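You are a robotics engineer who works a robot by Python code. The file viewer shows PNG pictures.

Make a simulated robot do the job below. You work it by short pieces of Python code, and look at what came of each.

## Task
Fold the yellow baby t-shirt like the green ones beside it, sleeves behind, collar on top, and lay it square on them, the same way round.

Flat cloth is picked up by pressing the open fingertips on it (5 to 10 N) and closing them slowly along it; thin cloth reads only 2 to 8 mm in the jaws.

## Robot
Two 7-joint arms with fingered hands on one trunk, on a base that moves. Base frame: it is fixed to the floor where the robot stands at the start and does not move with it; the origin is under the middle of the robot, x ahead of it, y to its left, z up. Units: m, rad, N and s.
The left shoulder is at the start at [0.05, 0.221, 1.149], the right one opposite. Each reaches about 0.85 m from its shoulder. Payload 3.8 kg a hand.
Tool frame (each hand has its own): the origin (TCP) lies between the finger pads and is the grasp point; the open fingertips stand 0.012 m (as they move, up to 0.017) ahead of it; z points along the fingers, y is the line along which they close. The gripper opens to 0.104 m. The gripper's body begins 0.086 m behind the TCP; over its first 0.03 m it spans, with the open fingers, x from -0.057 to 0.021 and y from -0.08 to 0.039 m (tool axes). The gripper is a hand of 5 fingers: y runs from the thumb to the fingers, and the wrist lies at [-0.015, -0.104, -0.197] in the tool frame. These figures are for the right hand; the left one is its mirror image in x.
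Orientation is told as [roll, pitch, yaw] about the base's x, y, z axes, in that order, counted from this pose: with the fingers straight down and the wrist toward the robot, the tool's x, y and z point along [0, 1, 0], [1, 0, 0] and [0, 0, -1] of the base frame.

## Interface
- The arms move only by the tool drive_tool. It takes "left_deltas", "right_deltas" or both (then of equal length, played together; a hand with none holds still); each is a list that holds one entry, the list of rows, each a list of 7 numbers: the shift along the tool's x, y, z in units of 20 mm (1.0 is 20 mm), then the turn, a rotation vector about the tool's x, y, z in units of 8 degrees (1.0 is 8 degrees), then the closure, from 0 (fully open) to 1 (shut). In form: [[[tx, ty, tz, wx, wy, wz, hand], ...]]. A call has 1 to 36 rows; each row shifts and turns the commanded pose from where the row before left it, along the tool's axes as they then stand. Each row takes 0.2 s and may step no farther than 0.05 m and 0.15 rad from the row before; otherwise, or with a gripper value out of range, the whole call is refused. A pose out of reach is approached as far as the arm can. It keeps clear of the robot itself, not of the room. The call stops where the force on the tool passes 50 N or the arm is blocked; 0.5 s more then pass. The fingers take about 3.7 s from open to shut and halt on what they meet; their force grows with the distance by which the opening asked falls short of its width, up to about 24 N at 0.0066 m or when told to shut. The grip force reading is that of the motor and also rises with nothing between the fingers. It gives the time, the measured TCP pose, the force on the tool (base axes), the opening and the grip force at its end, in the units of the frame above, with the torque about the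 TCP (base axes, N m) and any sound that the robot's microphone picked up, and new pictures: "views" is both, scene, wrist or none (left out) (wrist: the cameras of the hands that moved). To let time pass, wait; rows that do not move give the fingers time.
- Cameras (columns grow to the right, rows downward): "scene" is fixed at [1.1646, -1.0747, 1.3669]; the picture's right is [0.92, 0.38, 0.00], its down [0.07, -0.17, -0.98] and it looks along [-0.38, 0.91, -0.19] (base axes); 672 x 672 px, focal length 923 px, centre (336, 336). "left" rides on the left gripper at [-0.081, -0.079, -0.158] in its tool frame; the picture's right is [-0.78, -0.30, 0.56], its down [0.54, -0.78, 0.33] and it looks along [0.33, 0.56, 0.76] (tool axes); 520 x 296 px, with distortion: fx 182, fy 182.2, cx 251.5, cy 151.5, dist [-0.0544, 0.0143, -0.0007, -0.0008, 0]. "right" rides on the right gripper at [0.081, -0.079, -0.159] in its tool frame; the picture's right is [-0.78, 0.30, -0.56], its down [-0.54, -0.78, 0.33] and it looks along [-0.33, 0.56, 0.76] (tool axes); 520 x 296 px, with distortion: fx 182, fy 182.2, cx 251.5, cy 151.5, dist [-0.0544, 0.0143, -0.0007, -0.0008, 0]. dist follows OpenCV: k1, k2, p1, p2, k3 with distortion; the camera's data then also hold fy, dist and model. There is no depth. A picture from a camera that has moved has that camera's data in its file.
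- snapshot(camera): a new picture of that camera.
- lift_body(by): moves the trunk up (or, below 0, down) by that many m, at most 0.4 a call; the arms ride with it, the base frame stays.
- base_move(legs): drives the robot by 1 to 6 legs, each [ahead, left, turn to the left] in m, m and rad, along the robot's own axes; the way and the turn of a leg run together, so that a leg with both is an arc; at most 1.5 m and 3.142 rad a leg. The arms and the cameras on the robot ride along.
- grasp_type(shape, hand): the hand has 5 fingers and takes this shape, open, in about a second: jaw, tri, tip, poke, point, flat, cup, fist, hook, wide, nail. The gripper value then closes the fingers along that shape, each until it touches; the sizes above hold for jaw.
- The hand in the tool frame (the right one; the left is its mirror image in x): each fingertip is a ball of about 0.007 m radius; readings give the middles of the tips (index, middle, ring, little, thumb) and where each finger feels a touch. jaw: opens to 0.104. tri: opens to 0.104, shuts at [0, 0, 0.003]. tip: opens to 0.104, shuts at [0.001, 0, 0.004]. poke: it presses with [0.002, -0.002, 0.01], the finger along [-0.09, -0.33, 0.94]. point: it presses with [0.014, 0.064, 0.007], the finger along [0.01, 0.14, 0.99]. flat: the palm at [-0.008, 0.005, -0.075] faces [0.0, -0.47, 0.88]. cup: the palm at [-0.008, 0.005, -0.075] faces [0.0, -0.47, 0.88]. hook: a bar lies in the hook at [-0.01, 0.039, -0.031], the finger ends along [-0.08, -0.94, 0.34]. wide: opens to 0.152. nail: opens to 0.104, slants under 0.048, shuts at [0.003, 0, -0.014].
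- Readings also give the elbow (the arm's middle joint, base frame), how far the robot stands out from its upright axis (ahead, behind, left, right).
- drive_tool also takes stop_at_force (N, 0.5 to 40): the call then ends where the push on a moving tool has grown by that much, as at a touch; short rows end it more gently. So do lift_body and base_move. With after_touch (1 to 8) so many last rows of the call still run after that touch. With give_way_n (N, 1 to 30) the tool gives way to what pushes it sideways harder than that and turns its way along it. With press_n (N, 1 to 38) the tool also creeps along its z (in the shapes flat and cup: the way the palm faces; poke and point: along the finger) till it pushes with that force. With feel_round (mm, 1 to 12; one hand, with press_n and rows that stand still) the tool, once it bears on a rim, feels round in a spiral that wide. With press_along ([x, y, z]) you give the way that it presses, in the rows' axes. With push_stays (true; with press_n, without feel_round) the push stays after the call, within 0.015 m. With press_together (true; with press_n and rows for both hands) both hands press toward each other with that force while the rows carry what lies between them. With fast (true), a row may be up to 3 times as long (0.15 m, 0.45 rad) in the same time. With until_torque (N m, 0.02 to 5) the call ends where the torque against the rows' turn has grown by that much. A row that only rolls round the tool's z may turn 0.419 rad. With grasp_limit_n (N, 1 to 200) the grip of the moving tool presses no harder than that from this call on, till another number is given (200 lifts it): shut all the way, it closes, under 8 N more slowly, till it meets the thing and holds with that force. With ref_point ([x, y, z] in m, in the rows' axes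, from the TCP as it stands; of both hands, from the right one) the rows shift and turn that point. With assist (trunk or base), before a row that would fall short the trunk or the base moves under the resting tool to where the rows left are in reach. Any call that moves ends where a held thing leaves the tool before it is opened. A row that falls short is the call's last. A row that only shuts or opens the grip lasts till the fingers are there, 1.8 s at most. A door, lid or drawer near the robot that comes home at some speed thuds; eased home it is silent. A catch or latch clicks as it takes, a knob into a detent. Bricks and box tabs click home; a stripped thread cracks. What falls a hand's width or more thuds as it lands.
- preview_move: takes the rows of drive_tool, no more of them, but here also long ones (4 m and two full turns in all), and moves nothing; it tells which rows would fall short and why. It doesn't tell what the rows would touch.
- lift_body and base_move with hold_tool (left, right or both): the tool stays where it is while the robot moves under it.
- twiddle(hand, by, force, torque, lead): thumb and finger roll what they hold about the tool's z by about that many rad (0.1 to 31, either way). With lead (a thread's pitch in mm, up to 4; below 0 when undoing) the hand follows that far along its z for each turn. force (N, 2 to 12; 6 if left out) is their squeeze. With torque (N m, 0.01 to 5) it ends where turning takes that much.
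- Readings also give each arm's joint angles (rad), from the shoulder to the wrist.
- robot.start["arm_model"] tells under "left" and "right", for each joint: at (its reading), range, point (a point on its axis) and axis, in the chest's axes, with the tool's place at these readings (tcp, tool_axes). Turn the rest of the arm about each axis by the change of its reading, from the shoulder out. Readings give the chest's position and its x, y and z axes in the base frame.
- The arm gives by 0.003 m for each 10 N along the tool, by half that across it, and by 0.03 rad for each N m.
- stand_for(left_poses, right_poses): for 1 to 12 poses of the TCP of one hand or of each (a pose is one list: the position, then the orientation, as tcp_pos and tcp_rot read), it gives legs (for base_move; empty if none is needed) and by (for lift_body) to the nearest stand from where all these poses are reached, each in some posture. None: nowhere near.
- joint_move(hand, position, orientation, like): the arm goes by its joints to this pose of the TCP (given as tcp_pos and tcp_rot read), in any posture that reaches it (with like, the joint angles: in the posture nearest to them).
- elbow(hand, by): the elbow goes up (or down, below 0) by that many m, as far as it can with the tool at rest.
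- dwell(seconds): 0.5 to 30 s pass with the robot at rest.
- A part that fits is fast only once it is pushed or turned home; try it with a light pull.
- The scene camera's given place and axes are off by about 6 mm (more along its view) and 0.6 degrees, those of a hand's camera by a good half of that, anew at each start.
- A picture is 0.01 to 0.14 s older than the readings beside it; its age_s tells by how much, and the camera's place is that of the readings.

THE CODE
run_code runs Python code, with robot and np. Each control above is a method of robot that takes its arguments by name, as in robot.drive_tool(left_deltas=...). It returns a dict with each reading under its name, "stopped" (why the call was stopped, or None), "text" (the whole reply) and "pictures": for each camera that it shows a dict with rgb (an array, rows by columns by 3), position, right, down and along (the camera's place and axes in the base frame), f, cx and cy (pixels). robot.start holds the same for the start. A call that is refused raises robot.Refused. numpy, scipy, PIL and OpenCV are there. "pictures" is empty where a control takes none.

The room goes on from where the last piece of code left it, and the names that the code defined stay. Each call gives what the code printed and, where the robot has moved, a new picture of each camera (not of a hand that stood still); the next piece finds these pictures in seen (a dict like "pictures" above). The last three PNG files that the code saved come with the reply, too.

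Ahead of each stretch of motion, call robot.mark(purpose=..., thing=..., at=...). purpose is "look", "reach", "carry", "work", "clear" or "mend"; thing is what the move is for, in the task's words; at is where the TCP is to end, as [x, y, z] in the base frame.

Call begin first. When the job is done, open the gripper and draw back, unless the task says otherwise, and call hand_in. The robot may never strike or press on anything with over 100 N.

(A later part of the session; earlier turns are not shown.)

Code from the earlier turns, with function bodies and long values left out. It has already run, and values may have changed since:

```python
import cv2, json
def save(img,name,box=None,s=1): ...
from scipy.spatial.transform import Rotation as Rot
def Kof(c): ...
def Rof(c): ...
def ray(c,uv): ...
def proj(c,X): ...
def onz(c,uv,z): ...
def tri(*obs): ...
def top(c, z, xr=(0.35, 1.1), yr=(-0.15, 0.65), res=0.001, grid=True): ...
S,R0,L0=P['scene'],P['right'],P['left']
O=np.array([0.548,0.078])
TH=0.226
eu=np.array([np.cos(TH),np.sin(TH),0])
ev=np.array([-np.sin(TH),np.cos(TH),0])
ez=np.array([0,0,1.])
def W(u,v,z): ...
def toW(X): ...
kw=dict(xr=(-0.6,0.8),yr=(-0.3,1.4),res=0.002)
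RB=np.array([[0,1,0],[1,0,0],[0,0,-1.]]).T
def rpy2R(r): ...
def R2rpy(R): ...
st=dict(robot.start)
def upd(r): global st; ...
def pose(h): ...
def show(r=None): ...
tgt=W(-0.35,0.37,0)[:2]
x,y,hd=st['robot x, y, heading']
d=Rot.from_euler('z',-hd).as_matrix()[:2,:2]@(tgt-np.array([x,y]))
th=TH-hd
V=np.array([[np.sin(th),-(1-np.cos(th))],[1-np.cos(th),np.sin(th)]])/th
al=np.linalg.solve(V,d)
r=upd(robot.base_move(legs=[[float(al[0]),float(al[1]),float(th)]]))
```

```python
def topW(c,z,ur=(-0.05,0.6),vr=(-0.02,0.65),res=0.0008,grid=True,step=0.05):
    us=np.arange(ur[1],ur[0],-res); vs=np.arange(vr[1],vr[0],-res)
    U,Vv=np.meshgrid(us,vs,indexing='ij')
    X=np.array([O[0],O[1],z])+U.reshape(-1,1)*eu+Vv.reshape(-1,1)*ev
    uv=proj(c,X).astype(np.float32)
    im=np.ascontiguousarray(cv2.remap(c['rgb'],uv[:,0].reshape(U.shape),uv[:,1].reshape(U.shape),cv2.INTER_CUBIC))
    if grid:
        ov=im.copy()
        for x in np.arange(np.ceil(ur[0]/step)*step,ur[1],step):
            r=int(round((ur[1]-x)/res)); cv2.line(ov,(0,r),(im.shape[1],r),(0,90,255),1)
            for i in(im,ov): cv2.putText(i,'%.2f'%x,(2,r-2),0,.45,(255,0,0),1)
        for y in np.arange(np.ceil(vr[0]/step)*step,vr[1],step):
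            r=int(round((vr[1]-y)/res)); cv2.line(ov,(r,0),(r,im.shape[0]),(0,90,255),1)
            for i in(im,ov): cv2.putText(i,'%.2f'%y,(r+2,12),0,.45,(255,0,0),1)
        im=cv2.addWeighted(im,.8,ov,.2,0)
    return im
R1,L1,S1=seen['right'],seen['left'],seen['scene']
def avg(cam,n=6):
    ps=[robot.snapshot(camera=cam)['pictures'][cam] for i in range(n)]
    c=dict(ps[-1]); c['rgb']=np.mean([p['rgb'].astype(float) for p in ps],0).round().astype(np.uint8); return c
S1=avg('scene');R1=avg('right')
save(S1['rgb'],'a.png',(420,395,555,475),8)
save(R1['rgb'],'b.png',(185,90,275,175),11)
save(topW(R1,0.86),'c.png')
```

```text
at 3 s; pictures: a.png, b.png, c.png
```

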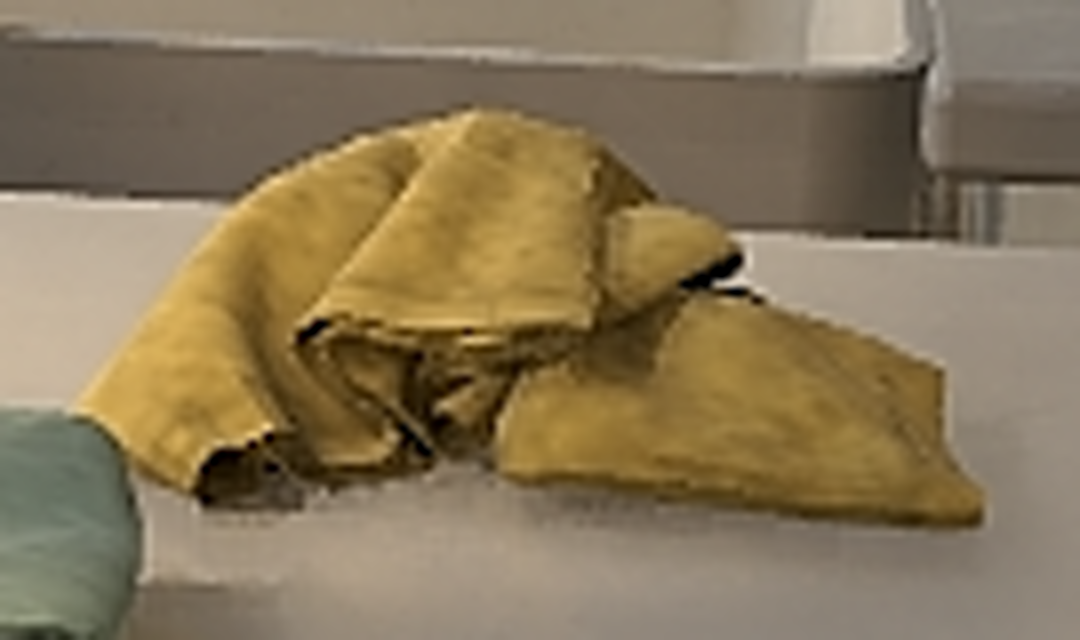

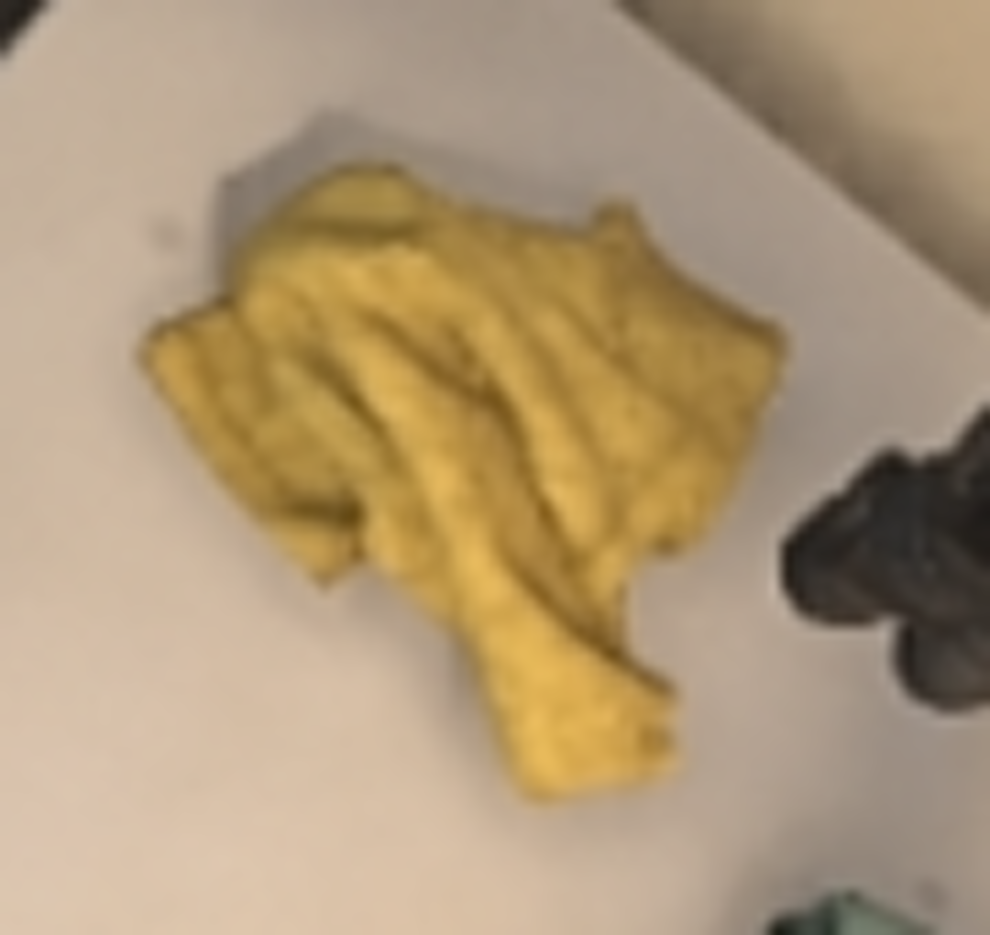

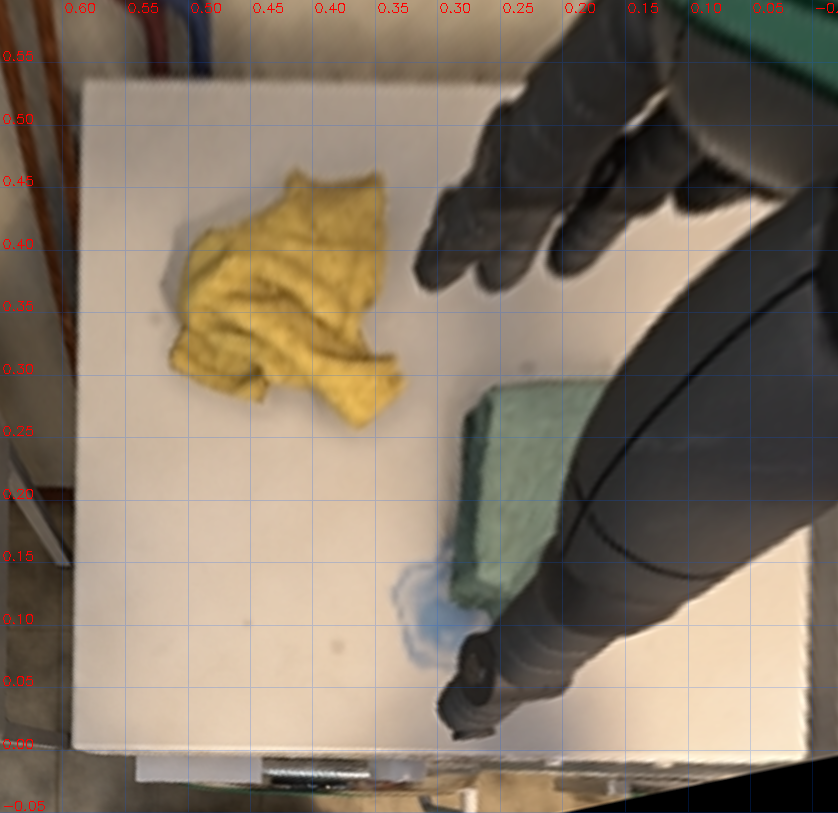

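```python
from scipy.spatial.transform import Slerp
from scipy.interpolate import PchipInterpolator
RW=Rot.from_euler('z',TH).as_matrix()
def ori(yaw=0,pitch=0,roll=0):
    # degrees, washer frame; pitch<0 leans the fingertips forward (along the hand's own heading)
    return RW@Rot.from_euler('xyz',np.radians([roll,pitch,yaw])).as_matrix()@RB
cl={'left':0.0,'right':0.0}
def clo(op): return float(np.clip(1-op/0.104,0,1))
def path(h,wps,start=None,smooth=True):
    # wps: list of (posW or None, R or None, closure or None, nrows)
    p,R=start if start is not None else pose(h); c=cl[h]
    T=[0];Ps=[p];Rs=[R];Cs=[c]
    for w in wps:
        Ps.append(Ps[-1] if w[0] is None else W(*w[0])); Rs.append(Rs[-1] if w[1] is None else w[1]); Cs.append(Cs[-1] if w[2] is None else w[2]); T.append(T[-1]+w[3])
    ts=np.arange(T[-1]+1)
    pp=PchipInterpolator(T,np.array(Ps))(ts) if (smooth and len(T)>2) else np.stack([np.interp(ts,T,np.array(Ps)[:,i]) for i in range(3)],1)
    rr=Slerp(T,Rot.from_matrix(np.array(Rs)))(ts).as_matrix(); cc=np.interp(ts,T,Cs)
    return pp,rr,cc
def rows_of(pp,rr,cc):
    rows=[]
    for i in range(1,len(pp)):
        d=rr[i-1].T@(pp[i]-pp[i-1]); w=Rot.from_matrix(rr[i-1].T@rr[i]).as_rotvec()
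        rows.append([*(d/0.02).tolist(),*(w/np.radians(8)).tolist(),float(cc[i])])
    return rows
def mk(left=None,right=None,smooth=True):
    a={}
    for h,w in(('left',left),('right',right)):
        if w: a[h+'_deltas']=[rows_of(*path(h,w,smooth=smooth))]
    if len(a)==2:
        n=max(len(v[0]) for v in a.values())
        for v in a.values():
            while len(v[0])<n: v[0].append([0,0,0,0,0,0,v[0][-1][6]])
    for k,v in a.items():
        A=np.array(v[0]); print(k,len(A),'max step',round(np.linalg.norm(A[:,:3],axis=1).max()*.02,3),'rot',round(np.linalg.norm(A[:,3:6],axis=1).max()*np.radians(8),3))
    return a
def prev(left=None,right=None,**k):
    r=robot.preview_move(**mk(left,right,**k)); print(r['text']); return r
def go(left=None,right=None,smooth=True,**k):
    a=mk(left,right,smooth); r=upd(robot.drive_tool(**a,**k))
    for h in('left','right'):
        if h+'_deltas' in a: cl[h]=a[h+'_deltas'][0][-1][6]
    show(); 
    extra=[l for l in r['text'].split('\n') if not any(l.startswith(s) for s in('t:','left_tcp','right_tcp','left_force','right_force','left_mom','right_mom','left_open','right_open','left_grip','right_grip','left_shape','right_shape','left_fingert','right_fingert','left_joint','right_joint','left_elbow','right_elbow','chest','stands','robot x','trunk'))]
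    print('\n'.join(extra)); return r
prev(left=[((0.14,0.66,1.06),ori(-35),0.3,12)],right=[((0.29,0.32,0.99),ori(20,-5),0.3,12)])
```

```text
left_deltas 12 max step 0.023 rot 0.052
right_deltas 12 max step 0.026 rot 0.03
every row is in reach
left fingertips at the last pose, as now bent (base frame): [[0.588, 0.727, 1.056], [0.596, 0.743, 1.055], [0.603, 0.758, 1.059], [0.606, 0.773, 1.078], [0.482, 0.777, 1.057]]
right fingertips at the last pose, as now bent (base frame): [[0.804, 0.494, 0.992], [0.815, 0.48, 0.991], [0.823, 0.466, 0.995], [0.829, 0.451, 1.014], [0.71, 0.425, 0.983]]
at 3 s; pictures: scene
```

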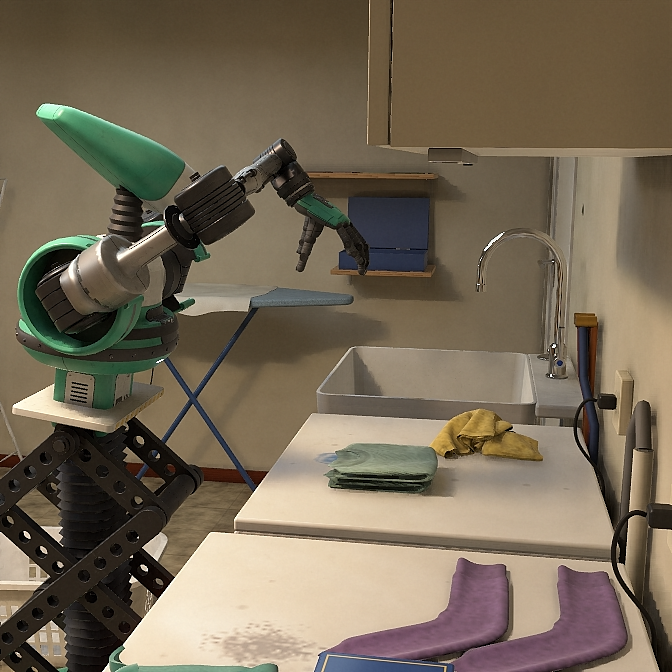

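```python
robot.mark(purpose='reach',thing='yellow baby t-shirt',at=W(0.295,0.325,0.985).tolist())
r=go(left=[((0.20,0.62,1.03),ori(-35),0.3,12)],right=[((0.295,0.325,0.985),ori(12,-5),0.3,12)])
R2=avg('right');L2=avg('left');S2=avg('scene')
save(topW(R2,0.87,(0.2,0.52),(0.28,0.6),0.00033,grid=False),'a.png')
save(topW(L2,0.87,(0.2,0.52),(0.28,0.6),0.00033,grid=False),'b.png')
```

```text
left_deltas 12 max step 0.029 rot 0.052
right_deltas 12 max step 0.026 rot 0.019
t 5.5 stopped None
left W [0.2007 0.6225 1.0294] rpyW [ -0.2   0.2 -35. ] F [-0.1, -0.1, 0.1] open 0.0726 gf 0.1 q [1.279, 1.056, -0.801, 1.74, 1.445, -1.342, -0.038] elb [-0.15  0.83  1.1 ]
right W [0.2956 0.3277 0.9852] rpyW [-0.1 -5.  12.1] F [0.8, -0.4, 0.2] open 0.0745 gf 0.1 q [1.829, 0.496, -1.669, 1.464, -2.021, 1.037, -2.225] elb [-0.03  0.03  1.18]
left joints allow a turn about the tool's z of: [1.571, -3.142]
right joints allow a turn about the tool's z of: [1.571, -0.349]
at 6 s; pictures: scene, right, left, a.png, b.png
```

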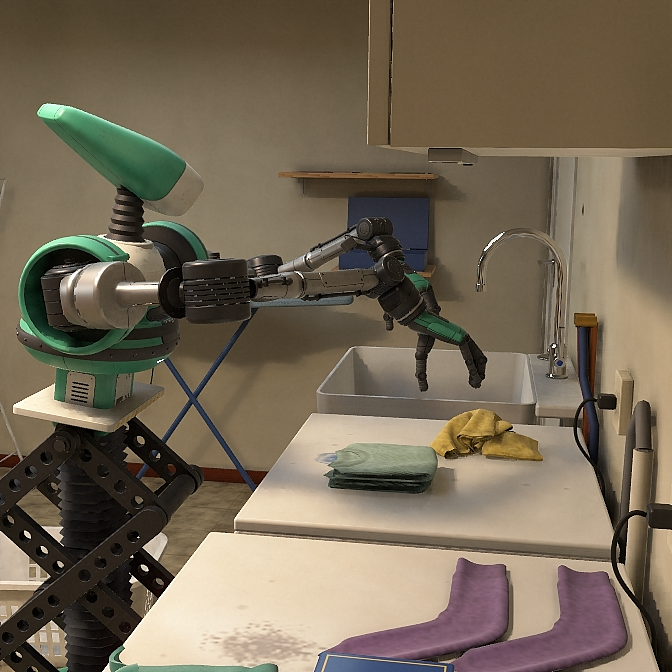

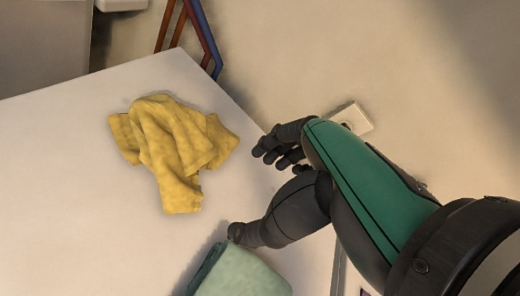

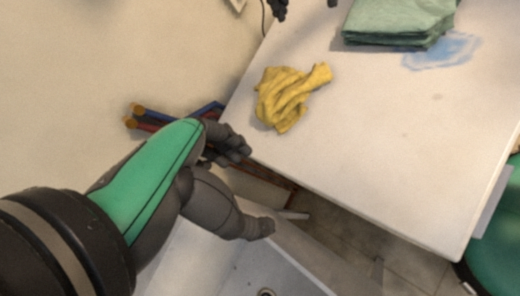

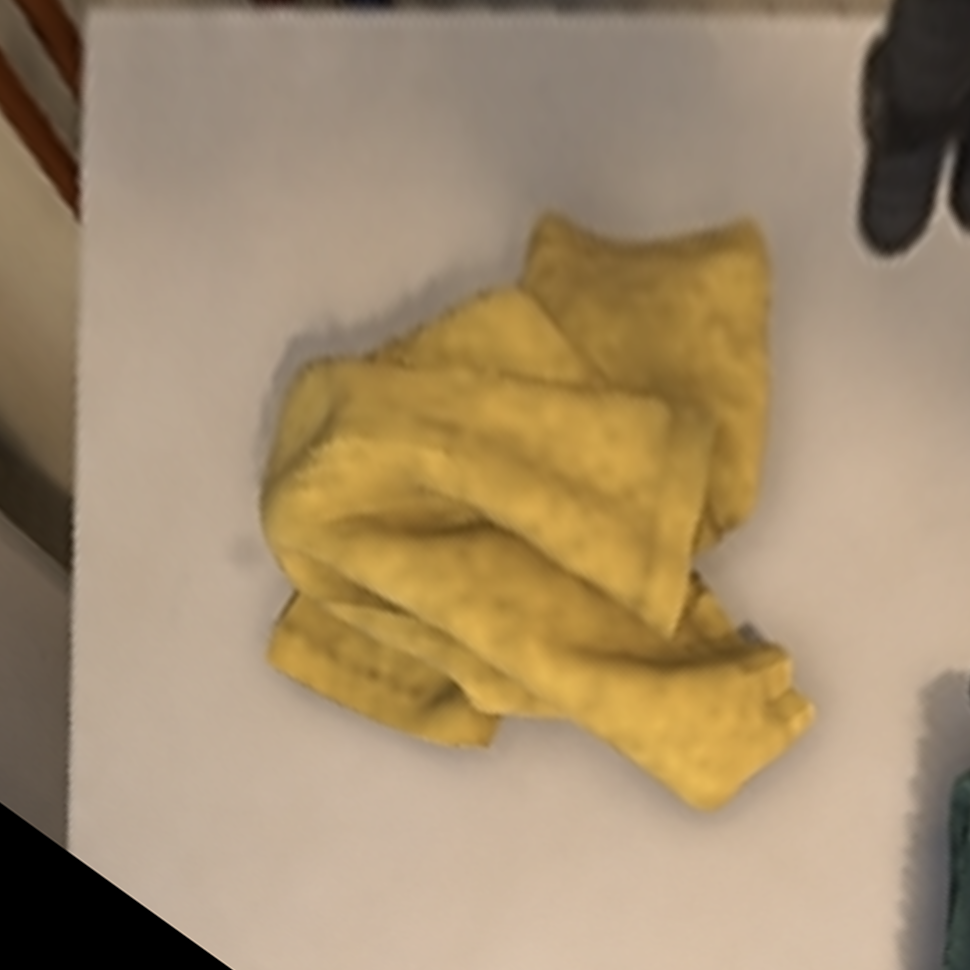

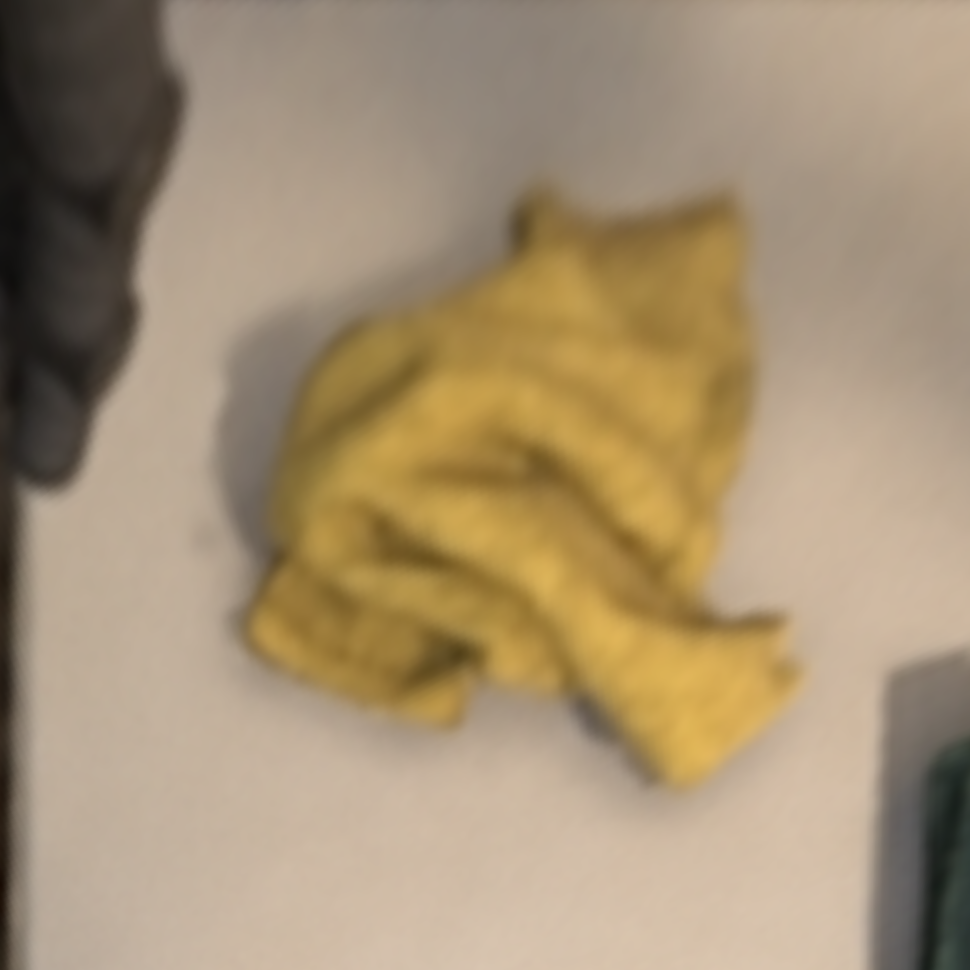

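```python
def enh(img,lo=None,hi=None,sharp=1.0,sig=6):
    g=img.astype(float); 
    b=cv2.GaussianBlur(g,(0,0),sig); g=g+sharp*(g-b)
    y=g[...,0]*.5+g[...,1]*.5
    m=(img[...,0].astype(int)-img[...,2]>60)
    lo=np.percentile(y[m],1) if lo is None else lo; hi=np.percentile(y[m],99.7) if hi is None else hi
    return np.clip((y-lo)/(hi-lo)*255,0,255).astype(np.uint8)
def crop(c,box,s): 
    x0,y0,x1,y1=box; return cv2.resize(c['rgb'][y0:y1,x0:x1],None,fx=s,fy=s,interpolation=cv2.INTER_LANCZOS4)
save(enh(crop(R2,(100,85,250,225),7),sig=10),'a.png')
save(enh(crop(S2,(420,395,555,475),8),sig=10),'b.png')
save(crop(R2,(100,85,250,225),7),'c.png')
```

```text
at 6 s; pictures: a.png, b.png, c.png
```

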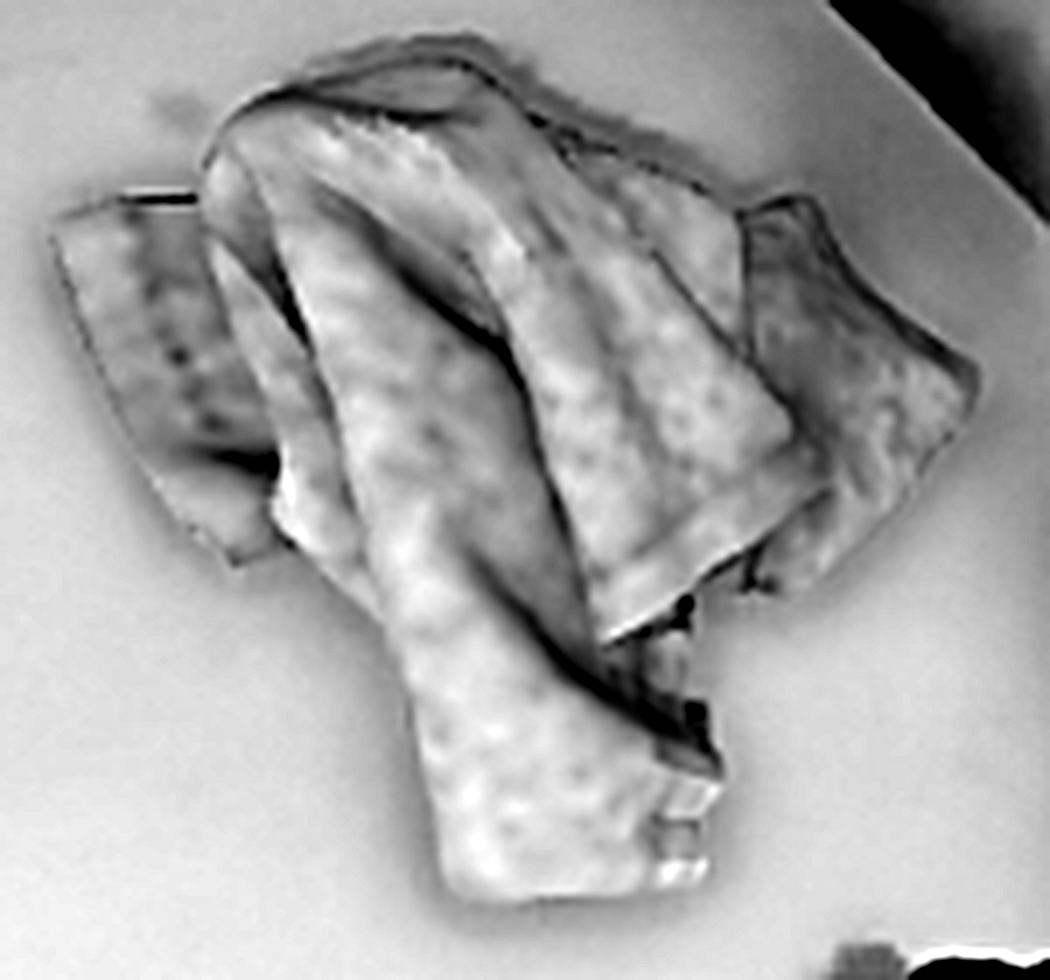

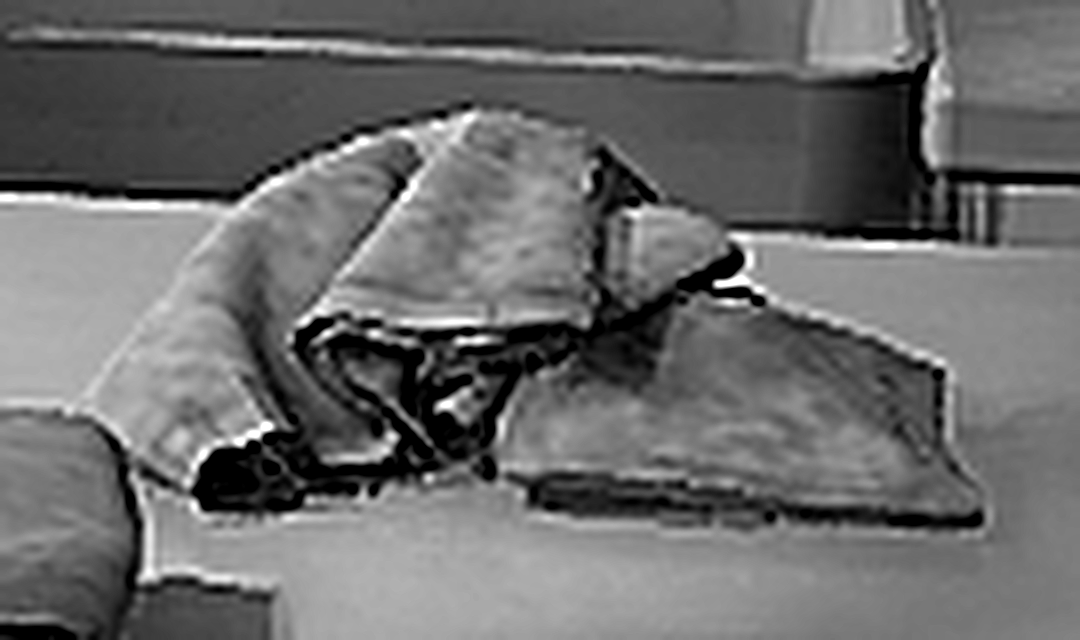

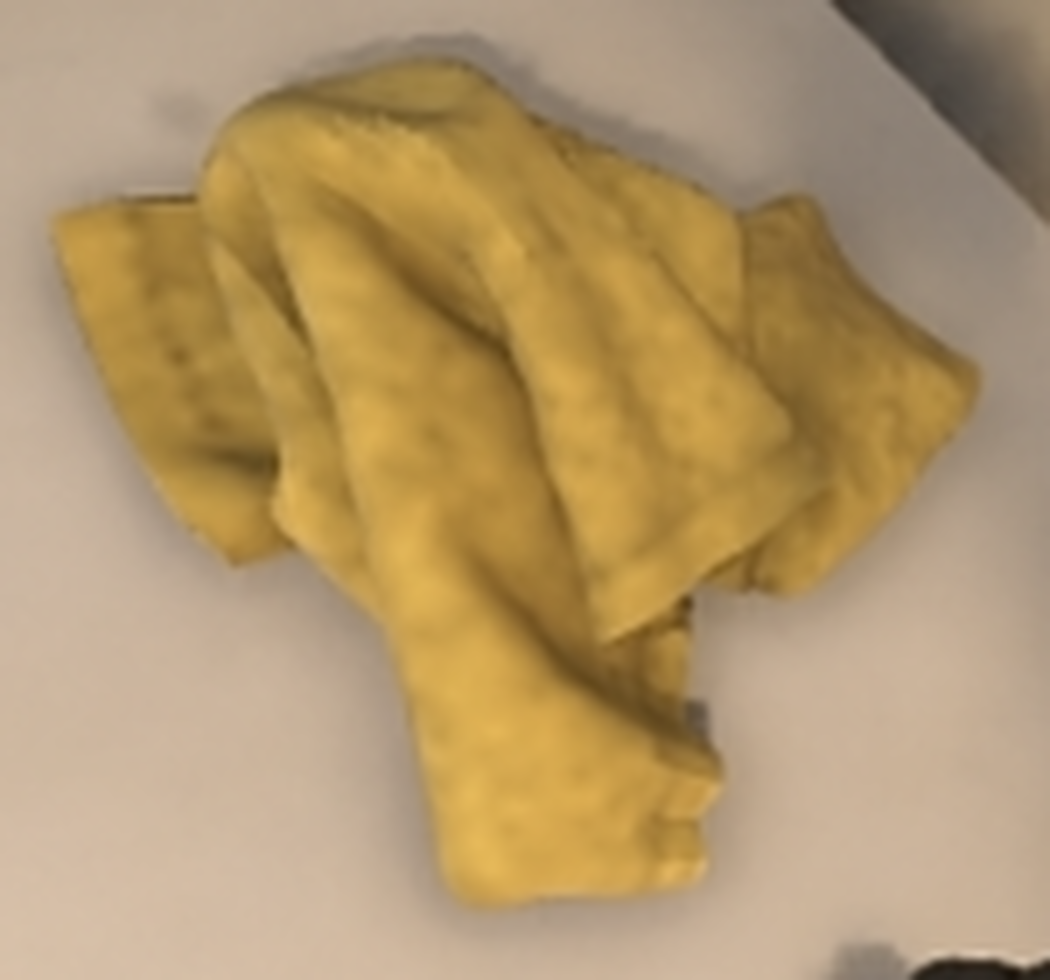

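```python
from scipy.optimize import least_squares
AM=robot.start['arm_model']
def fk(h,q,pts=False):
    m=AM[h]; R=np.eye(3); t=np.zeros(3); Ps=[]
    for i in range(7):
        p=np.array(m['point'][i]); a=np.array(m['axis'][i]); a=a/np.linalg.norm(a)
        Ps.append(R@p+t)
        Ri=Rot.from_rotvec(a*(q[i]-m['at'][i])).as_matrix()
        t=R@(p-Ri@p)+t; R=R@Ri
    C=np.array(st['chest axes']).T; c=np.array(st['chest position'])
    pos=C@(R@np.array(m['tcp'])+t)+c; RR=C@R@np.array(m['tool_axes']).T
    if pts: return pos,RR,np.array(Ps)@C.T+c
    return pos,RR
for h in('left','right'):
    p,R=fk(h,st[h+'_joint angles']); p2,R2_=pose(h); print(h,(p-p2).round(4),Rot.from_matrix(R.T@R2_).as_rotvec().round(3))
def ik(h,pW,R,q0,wq=0.02):
    p=W(*pW); lo,hi=np.array(AM[h]['range']).T
    def f(q):
        a,b=fk(h,q); return np.r_[(a-p)*10,Rot.from_matrix(b.T@R).as_rotvec()*2,wq*(q-q0)]
    s=least_squares(f,np.clip(q0,lo+.03,hi-.03),bounds=(lo+.02,hi-.02)); r=f(s.x)
    return s.x.round(2),round(np.linalg.norm(r[:3])/10,4),round(np.linalg.norm(r[3:6])/2,3),toW(fk(h,s.x,True)[2][3]).round(2)
qn=np.array([1.3,1.0,-0.9,1.7,1.4,-1.3,0.0]); qr=np.array(st['right_joint angles'])
for pw,y in [((0.28,0.35,0.86),0),((0.28,0.35,0.86),45),((0.28,0.35,0.86),90),((0.06,0.31,0.86),0),((0.06,0.31,0.86),45),((0.06,0.53,0.86),90),((0.35,0.27,0.86),90),((0.11,0.15,0.9),45)]:
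    print(pw,y,ik('right',pw,ori(y),qn),ik('right',pw,ori(y),qr))
# hem features from the two hand cameras and the earlier right view
def pc(x,y): return (100+(x+.5)/7-.5,85+(y+.5)/7-.5)
def ps(x,y): return (420+(x+.5)/8-.5,395+(y+.5)/8-.5)
def p1(x,y): return (185+(x+.5)/11-.5,90+(y+.5)/11-.5)
for n,o in {'B':[(R2,pc(830,485)),(S2,ps(595,328))],'pleat':[(R2,pc(607,640)),(S2,ps(312,325))],'A tip':[(R2,pc(703,885)),(S2,ps(200,497))],'A fold':[(R2,pc(460,897)),(S2,ps(80,410))],'far cuff R':[(R2,pc(978,370)),(S2,ps(982,512))],'far cuff L':[(R2,pc(805,197)),(S2,ps(942,370))]}.items():
    X,e=tri(*o);print(n,toW(X).round(3),e)
for n,o in {'A tip':[(R2,pc(703,885)),(R1,p1(672,765))],'A fold':[(R2,pc(460,897)),(R1,p1(530,795))],'far cuff R':[(R2,pc(978,370)),(R1,p1(785,332))],'near cuff':[(R2,pc(52,218)),(R1,p1(140,352))]}.items():
    X,e=tri(*o);print(n,toW(X).round(3),e)
for h,c in(('right',R2),('left',L2)):
    p,R=pose(h); print(h,proj(S2,p+np.array(st[h+'_fingertips'])@R.T).round(1))
save(crop(S2,(400,330,510,410),9),'a.png')
```

```text
left [-0.0002  0.0005  0.0008] [ 0.001 -0.002  0.   ]
right [ 0.0002 -0.0008 -0.0004] [-0.001 -0.001 -0.   ]
(0.28, 0.35, 0.86) 0 (array([ 1.25,  0.3 , -1.18,  1.36,  0.56, -1.31,  0.98]), np.float64(0.0), np.float64(0.0), array([-0.04,  0.09,  1.03])) (array([ 1.66,  0.34, -1.76,  1.36, -2.2 ,  1.07, -1.89]), np.float64(0.0), np.float64(0.0), array([-0.02,  0.08,  1.13]))
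(0.28, 0.35, 0.86) 45 (array([ 1.26,  0.39, -1.14,  1.25,  1.13, -1.02, -0.04]), np.float64(0.0), np.float64(0.0), array([-0.04,  0.06,  1.04])) (array([ 1.74,  0.43, -1.89,  1.29, -1.58,  0.63, -2.98]), np.float64(0.0029), np.float64(0.035), array([-0.02,  0.05,  1.15]))
(0.28, 0.35, 0.86) 90 (array([ 1.37,  0.1 , -0.96,  0.6 ,  1.52, -1.36, -1.24]), np.float64(0.0001), np.float64(0.001), array([-0.02,  0.14,  1.07])) (array([ 1.86,  0.13, -2.55,  0.8 , -2.84, -0.94, -1.77]), np.float64(0.0049), np.float64(0.209), array([-0.01,  0.13,  1.17]))
(0.06, 0.31, 0.86) 0 (array([ 0.91,  0.69, -1.16,  2.3 ,  0.38, -1.69,  1.28]), np.float64(0.0), np.float64(0.0), array([-0.12, -0.02,  0.98])) (array([ 1.63,  0.73, -1.82,  2.3 , -2.47,  1.44, -1.44]), np.float64(0.0), np.float64(0.0), array([-0.06, -0.03,  1.12]))
(0.06, 0.31, 0.86) 45 (array([ 0.94,  0.92, -1.09,  2.26,  0.86, -1.13,  0.45]), np.float64(0.0), np.float64(0.0), array([-0.15, -0.07,  1.02])) (array([ 1.69,  0.96, -1.86,  2.26, -2.21,  0.82, -2.39]), np.float64(0.0), np.float64(0.0), array([-0.11, -0.08,  1.14]))
(0.06, 0.53, 0.86) 90 (array([ 1.2 ,  0.19, -1.28,  1.59,  1.25, -1.13, -0.31]), np.float64(0.0), np.float64(0.0), array([-0.04,  0.12,  1.01])) (array([ 1.98,  0.12, -2.11,  1.74, -1.57,  0.38, -2.98]), np.float64(0.0099), np.float64(0.132), array([-0.01,  0.14,  1.21]))
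(0.35, 0.27, 0.86) 90 (array([ 1.5 ,  0.05, -0.85,  0.19,  1.48, -1.33, -1.56]), np.float64(0.022), np.float64(0.121), array([-0.01,  0.16,  1.11])) (array([ 1.61,  0.1 , -2.55,  0.21, -2.84, -1.22, -1.8 ]), np.float64(0.0192), np.float64(0.258), array([-0.01,  0.14,  1.1 ]))
(0.11, 0.15, 0.9) 45 (array([ 1.04,  1.34, -1.01,  2.1 ,  1.44, -0.92, -0.07]), np.float64(0.0), np.float64(0.0), array([-0.22, -0.13,  1.1 ])) (array([ 2.44,  1.23, -2.55,  2.16, -1.67,  0.59, -2.98]), np.float64(0.0061), np.float64(0.067), array([-0.2 , -0.12,  1.21]))
B [0.364 0.363 0.881] [0.0072, 0.0072]
pleat [0.302 0.378 0.873] [0.0073, 0.0073]
A tip [0.282 0.324 0.848] [0.0092, 0.0092]
A fold [0.25  0.364 0.853] [0.007, 0.007]
far cuff R [0.452 0.349 0.85 ] [0.0102, 0.0102]
far cuff L [0.445 0.42  0.86 ] [0.0092, 0.0092]
A tip [0.282 0.332 0.876] [0.0013, 0.0013]
A fold [0.253 0.367 0.87 ] [0.0, 0.0]
far cuff R [0.444 0.353 0.875] [0.0018, 0.0018]
near cuff [0.304 0.514 0.866] [0.0003, 0.0003]
right [[483.5 379.2]
 [485.6 381.2]
 [487.5 381. ]
 [487.7 376.6]
 [434.7 384.3]]
left [[433.3 329.5]
 [438.8 328.3]
 [443.7 325.4]
 [449.5 317.8]
 [402.5 323. ]]
at 6 s; pictures: a.png
```

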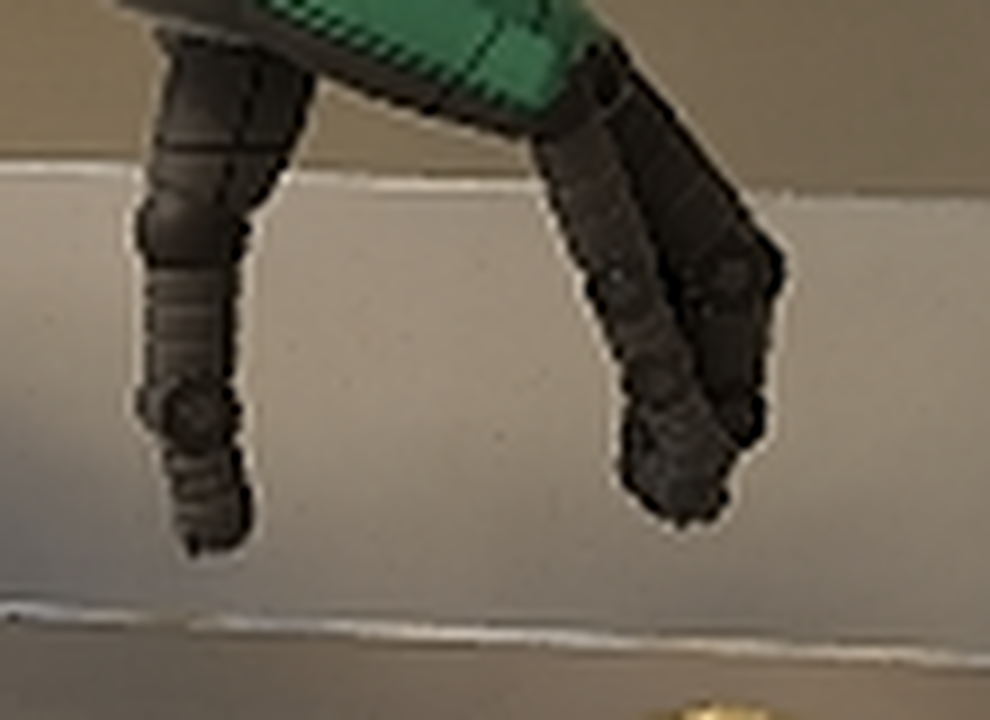

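```python
def fixS(c):
    c=dict(c); M=Rot.from_rotvec(SC[:3]).as_matrix()
    for k in('right','down','along'): c[k]=M@np.array(S[k])
    c['position']=np.array(S['position'])+SC[3:6]; return c
p,R=pose('right'); ft=p+np.array(st['right_fingertips'])@R.T
p0=np.array(robot.start['right_tcp_pos']);R0_=rpy2R(robot.start['right_tcp_rot']); f0=p0+np.array(robot.start['right_fingertips'])@R0_.T
p0=np.array(robot.start['left_tcp_pos']);R0_=rpy2R(robot.start['left_tcp_rot']); f0l=p0+np.array(robot.start['left_fingertips'])@R0_.T
save(crop(S,(100,240,300,320),5),'a.png')
print(proj(S,f0).round(1),proj(S,f0l).round(1))
save(crop(S2,(220,400,640,570),3),'b.png')
```

```text
[[205.  299.7]
 [199.7 301.4]
 [193.2 300.8]
 [186.5 289.6]
 [134.6 294.2]] [[281.2 270.3]
 [285.5 270. ]
 [289.1 266.9]
 [290.9 256.3]
 [227.7 266.8]]
at 6 s; pictures: a.png, b.png
```

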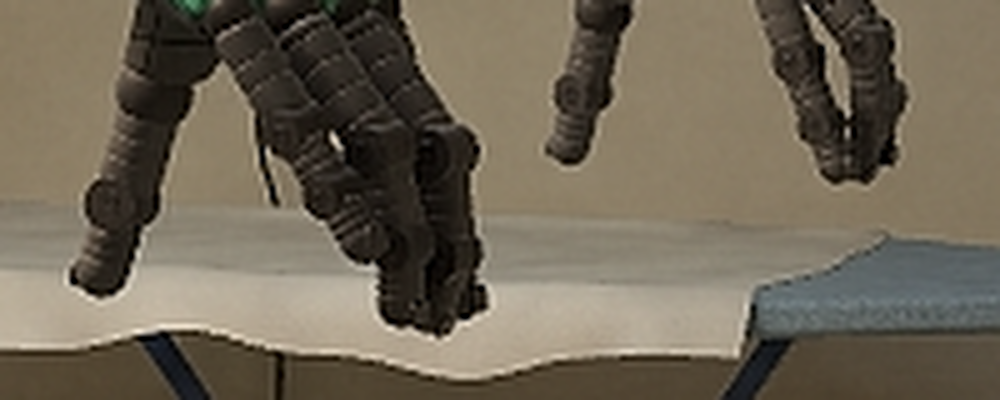

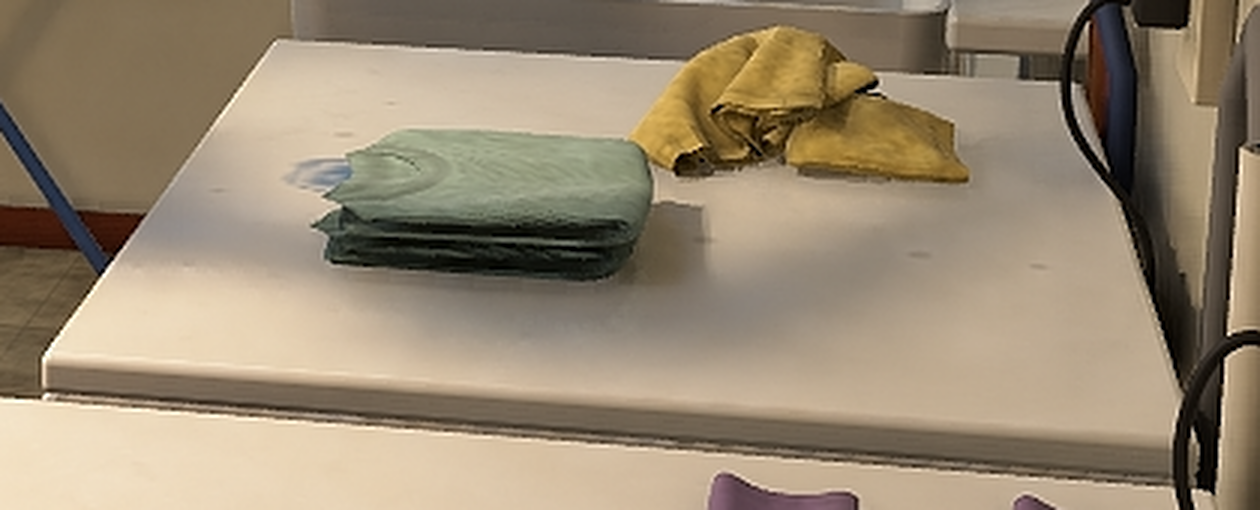

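```python
obsS=[(ft[4],(423.4,386.8)),(f0[4],(120.2,294.3)),(f0l[4],(213.0,268.5)),(f0[2],(179.5,301))]
cS={'FR':(234.3,517.5),'BR':(612.5,546.5),'FL':(312,413),'BL':(578,427.5)}
cH=[(R0,'FR',(200,168)),(R0,'BR',(234.2,49.5)),(R1,'FL',(90.5,208)),(R1,'BL',(211.5,67.5)),(R2,'BL',(180,46.5)),(L0,'FR',(443,43)),(L0,'BR',(299.2,7)),(L0,'FL',(264.2,205.7)),(L0,'BL',(207,110.5)),(L2,'FL',(459,263))]
def corners(x):
    o=np.array([x[0],x[1],x[2]]);a=np.array([np.cos(x[3]),np.sin(x[3]),0]);b=np.array([-a[1],a[0],0])
    return {'FR':o,'BR':o+a*x[4],'FL':o+b*x[5],'BL':o+a*x[4]+b*x[5]}
def res(x):
    global SC
    SC=x[6:12]; c=fixS(S); C=corners(x); r=[]
    for X,uv in obsS: r+=list((proj(c,X)[0]-uv)/2.0)
    for k,uv in cS.items():
        w=np.array([0.15,1]) if k=='BL' else 1
        r+=list((proj(c,C[k])[0]-uv)/1.0*w)
    for cam,k,uv in cH: r+=list((proj(cam,C[k])[0]-uv)/1.5)
    r+=list(x[6:9]/0.012)+list(x[9:12]/0.007)
    return np.array(r)
s=least_squares(res,np.r_[0.548,0.078,0.85,0.226,0.54,0.59,np.zeros(6)]); print(s.x.round(4)); print(res(s.x).round(1))
SC=s.x[6:12]; S2c=fixS(S2)
for n,o in {'B':[(R2,pc(830,485)),(S2c,ps(595,328))],'pleat':[(R2,pc(607,640)),(S2c,ps(312,325))],'A tip':[(R2,pc(703,885)),(S2c,ps(200,497))],'A hem':[(R2,pc(722,780)),(S2c,ps(280,432))],'A fold':[(R2,pc(460,897)),(S2c,ps(80,410))],'far cuff R':[(R2,pc(978,370)),(S2c,ps(982,512))],'far cuff L':[(R2,pc(805,197)),(S2c,ps(942,370))],'B side':[(R2,pc(650,255)),(S2c,ps(597,190))]}.items():
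    X,e=tri(*o);print(n,toW(X).round(3),e)
```

```text
[ 0.5488  0.0758  0.8447  0.2164  0.5423  0.5945  0.0069 -0.0079 -0.0084
  0.004   0.0047 -0.0019]
[-0.7  0.3  0.4  0.1  1.4 -0.2  0.1  0.3 -0.1  0.4  0.2 -0.3 -0.6 -0.2
 -0.3 -0.1 -0.3 -1.1 -0.6 -0.4  1.2 -1.  -1.3 -0.8  0.1  0.2  1.2  1.
  1.  -0.3 -0.3  0.2  0.2 -0.   0.1 -0.1  0.6 -0.7 -0.7  0.6  0.7 -0.3]
B [0.378 0.365 0.881] [0.0044, 0.0044]
pleat [0.314 0.379 0.875] [0.0048, 0.0048]
A tip [0.293 0.326 0.851] [0.0029, 0.0029]
A hem [0.31  0.339 0.862] [0.0031, 0.0031]
A fold [0.262 0.366 0.856] [0.0053, 0.0053]
far cuff R [0.467 0.349 0.85 ] [0.001, 0.001]
far cuff L [0.461 0.422 0.86 ] [0.002, 0.002]
B side [0.38  0.431 0.896] [0.0032, 0.0032]
at 6 s; pictures: none, as the robot has not moved
```

```python
save(crop(R0,(0,130,220,296),5),'a.png'); save(crop(L0,(300,110,520,296),5),'b.png'); save(crop(R1,(30,200,270,296),5),'c.png')
```

```text
at 6 s; pictures: a.png, b.png, c.png
```

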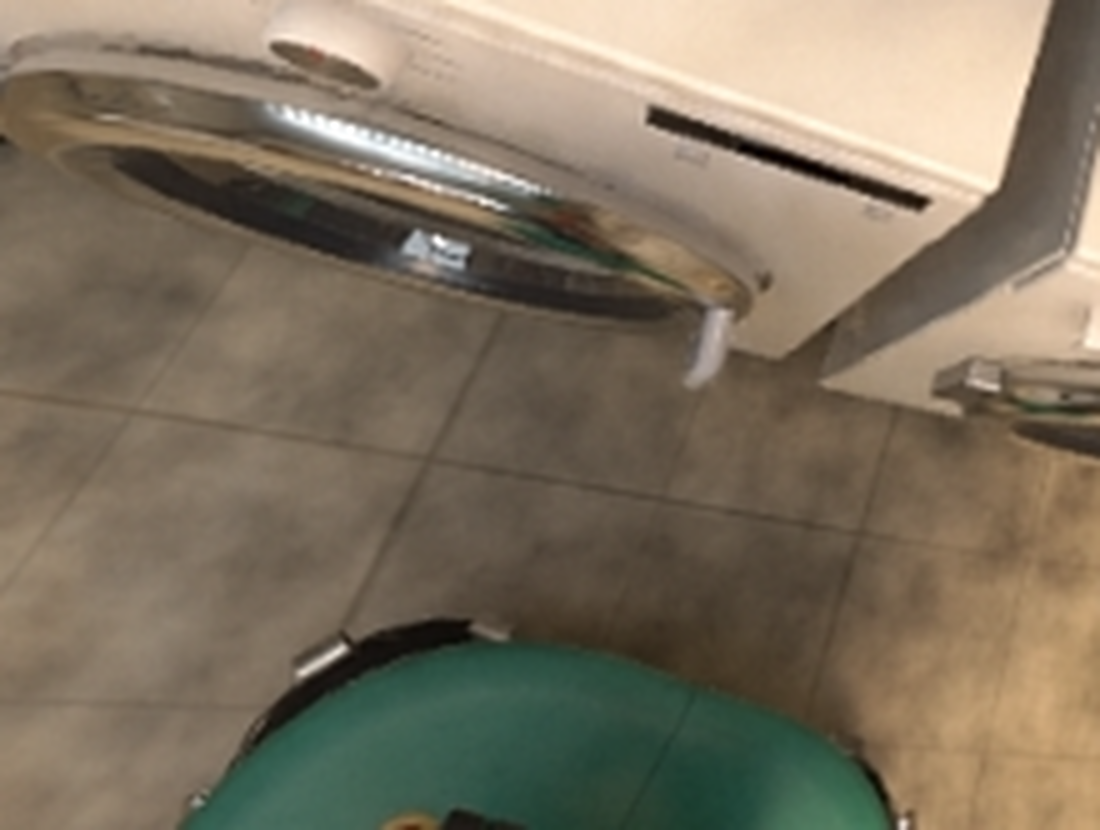

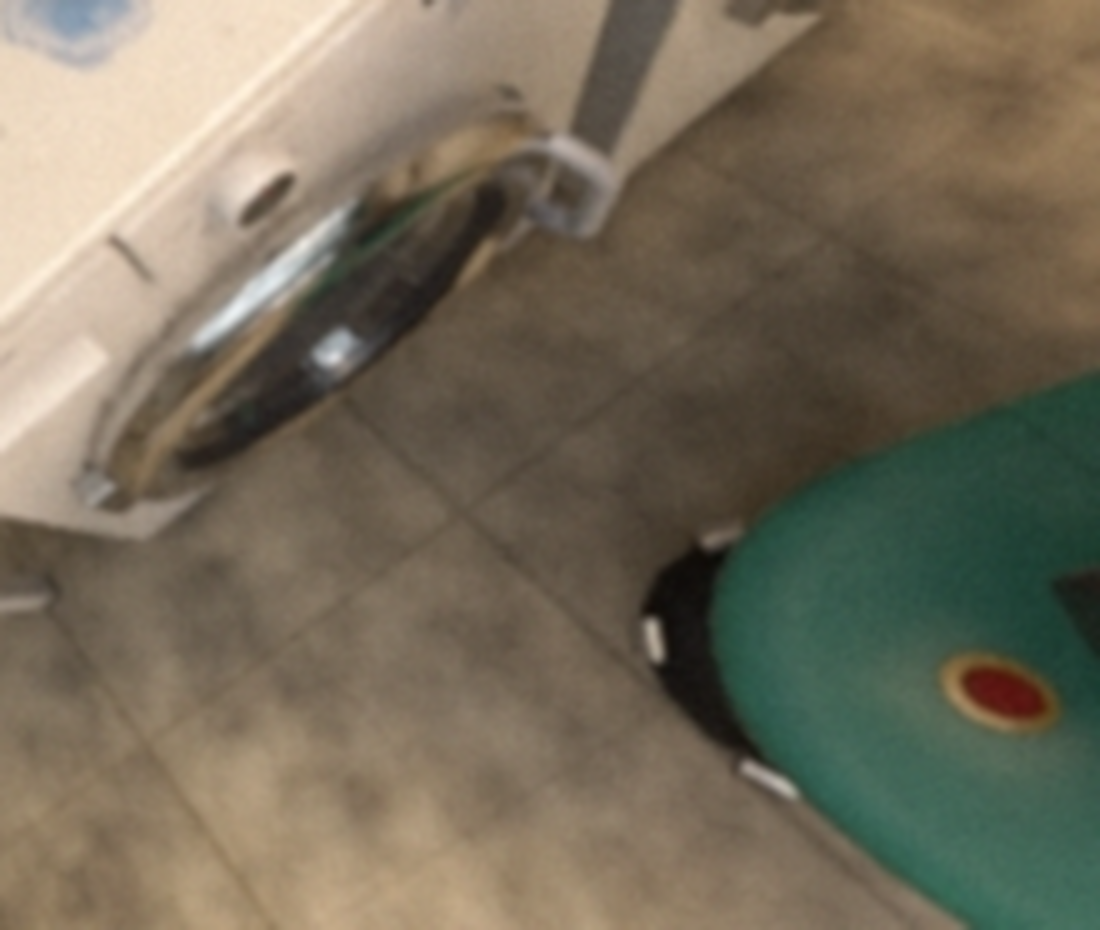

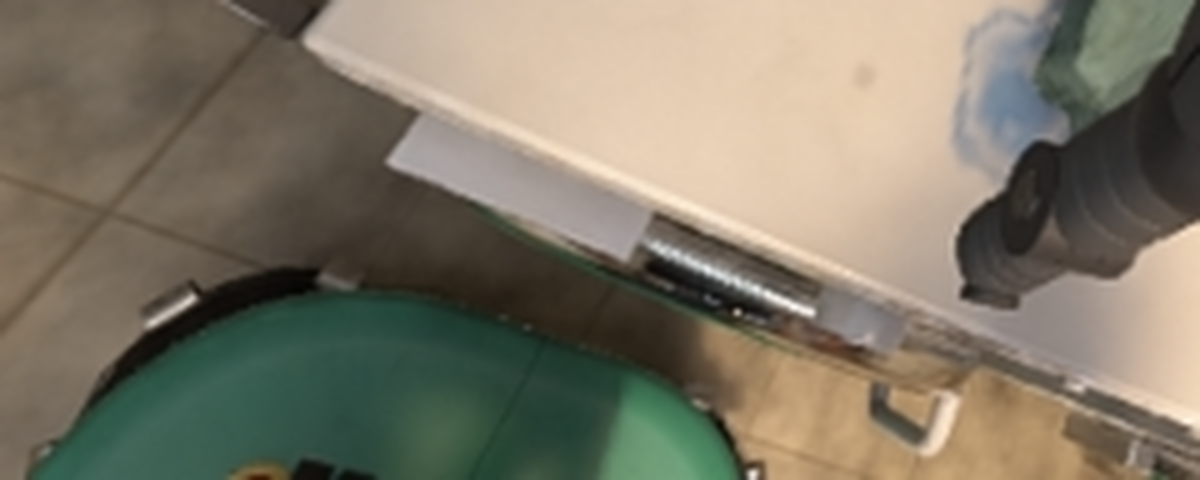

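```python
a=lambda x,y:(x/5,130+y/5); b=lambda x,y:(300+x/5,110+y/5); c_=lambda x,y:(30+x/5,200+y/5)
print('roller',tri((R0,a(322,657)),(L0,b(654,640))))
print('roller2',tri((R0,a(490,630)),(L0,b(720,537))))
print('estop',tri((R0,a(410,838)),(L0,b(1000,692))))
print('seam nose',tri((R0,a(695,688)),(L0,b(1012,402))))
X,e=tri((R0,a(708,362)),(L0,b(612,180)),(R1,c_(932,450)));print('handle top',toW(X),e)
X,e=tri((R0,a(692,385)),(L0,b(585,232)),(R1,c_(875,415)));print('handle bot',toW(X),e)
X,e=tri((R0,a(325,65)),(L0,b(268,197)));print('knob',toW(X),e)
for z in(0.3,0.45,0.6): print(z,toW(onz(R1,c_(700,325),z)).round(3),toW(onz(R1,c_(545,335),z)).round(3))
# scissor knee
o,v=ray(S2c,(201,474)); o=toW(o); v=np.array([v@eu,v@ev,v[2]]); print('knee',[(o+v*(vv-o[1])/v[1]).round(3) for vv in(0.3,0.37,0.45)])
```

```text
roller (array([0.1562, 0.2696, 0.2083]), [0.0023, 0.0023])
roller2 (array([0.2063, 0.1751, 0.19  ]), [0.0033, 0.0033])
estop (array([0.0822, 0.1354, 0.2911]), [0.0001, 0.0001])
seam nose (array([0.2297, 0.0096, 0.319 ]), [0.0032, 0.0032])
handle top [-0.08863925  0.09333586  0.5226    ] [0.0014, 0.0025, 0.002]
handle bot [-0.09128518  0.09343119  0.3981    ] [0.0045, 0.0053, 0.0012]
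knob [-0.02505686  0.30024997  0.7864    ] [0.0033, 0.0033]
0.3 [-0.079  0.252  0.3  ] [-0.124  0.374  0.3  ]
0.45 [-0.068  0.292  0.45 ] [-0.107  0.396  0.45 ]
0.6 [-0.057  0.331  0.6  ] [-0.09   0.417  0.6  ]
knee [array([-0.145,  0.3  ,  0.8  ]), array([-0.167,  0.37 ,  0.775]), array([-0.193,  0.45 ,  0.746])]
at 6 s; pictures: none, as the robot has not moved
```

```python
ZT=0.847
def tips(h,pW,R,op):
    sg=1 if h=='right' else -1
    y=op/2+0.007
    T=np.array([[0.006*sg,y,0.006],[-0.011*sg,y,0.006],[-0.028*sg,y,0.002],[-0.043*sg,y,-0.014],[0,-y,0.005]])
    return W(*pW)+T@R.T
def overlay(c,z,ur,vr,res,pts,step=0.02):
    im=topW(c,z,ur,vr,res,step=step)
    for X in pts:
        w=toW(X); cv2.circle(im,(int((vr[1]-w[1])/res),int((ur[1]-w[0])/res)),int(0.007/res),(255,0,255),1)
    return im
T=tips('right',(0.275,0.358,ZT+.012),ori(25),0.04)
save(overlay(R2,0.86,(0.22,0.42),(0.28,0.5),0.00022,T),'a.png')
save(overlay(L2,0.86,(0.22,0.42),(0.28,0.5),0.00022,T),'b.png')
print(st['right_fingertips'],st['left_fingertips'])
```

```text
[[0.0058, 0.0435, 0.0042], [-0.0111, 0.0438, 0.0037], [-0.026, 0.0442, -0.0002], [-0.0417, 0.0419, -0.0121], [-0.0006, -0.0441, 0.0032]] [[-0.0066, 0.0433, 0.0041], [0.0106, 0.0439, 0.0038], [0.0275, 0.0433, -0.0001], [0.0426, 0.046, -0.0145], [-0.0004, -0.0441, 0.0028]]
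at 6 s; pictures: a.png, b.png
```

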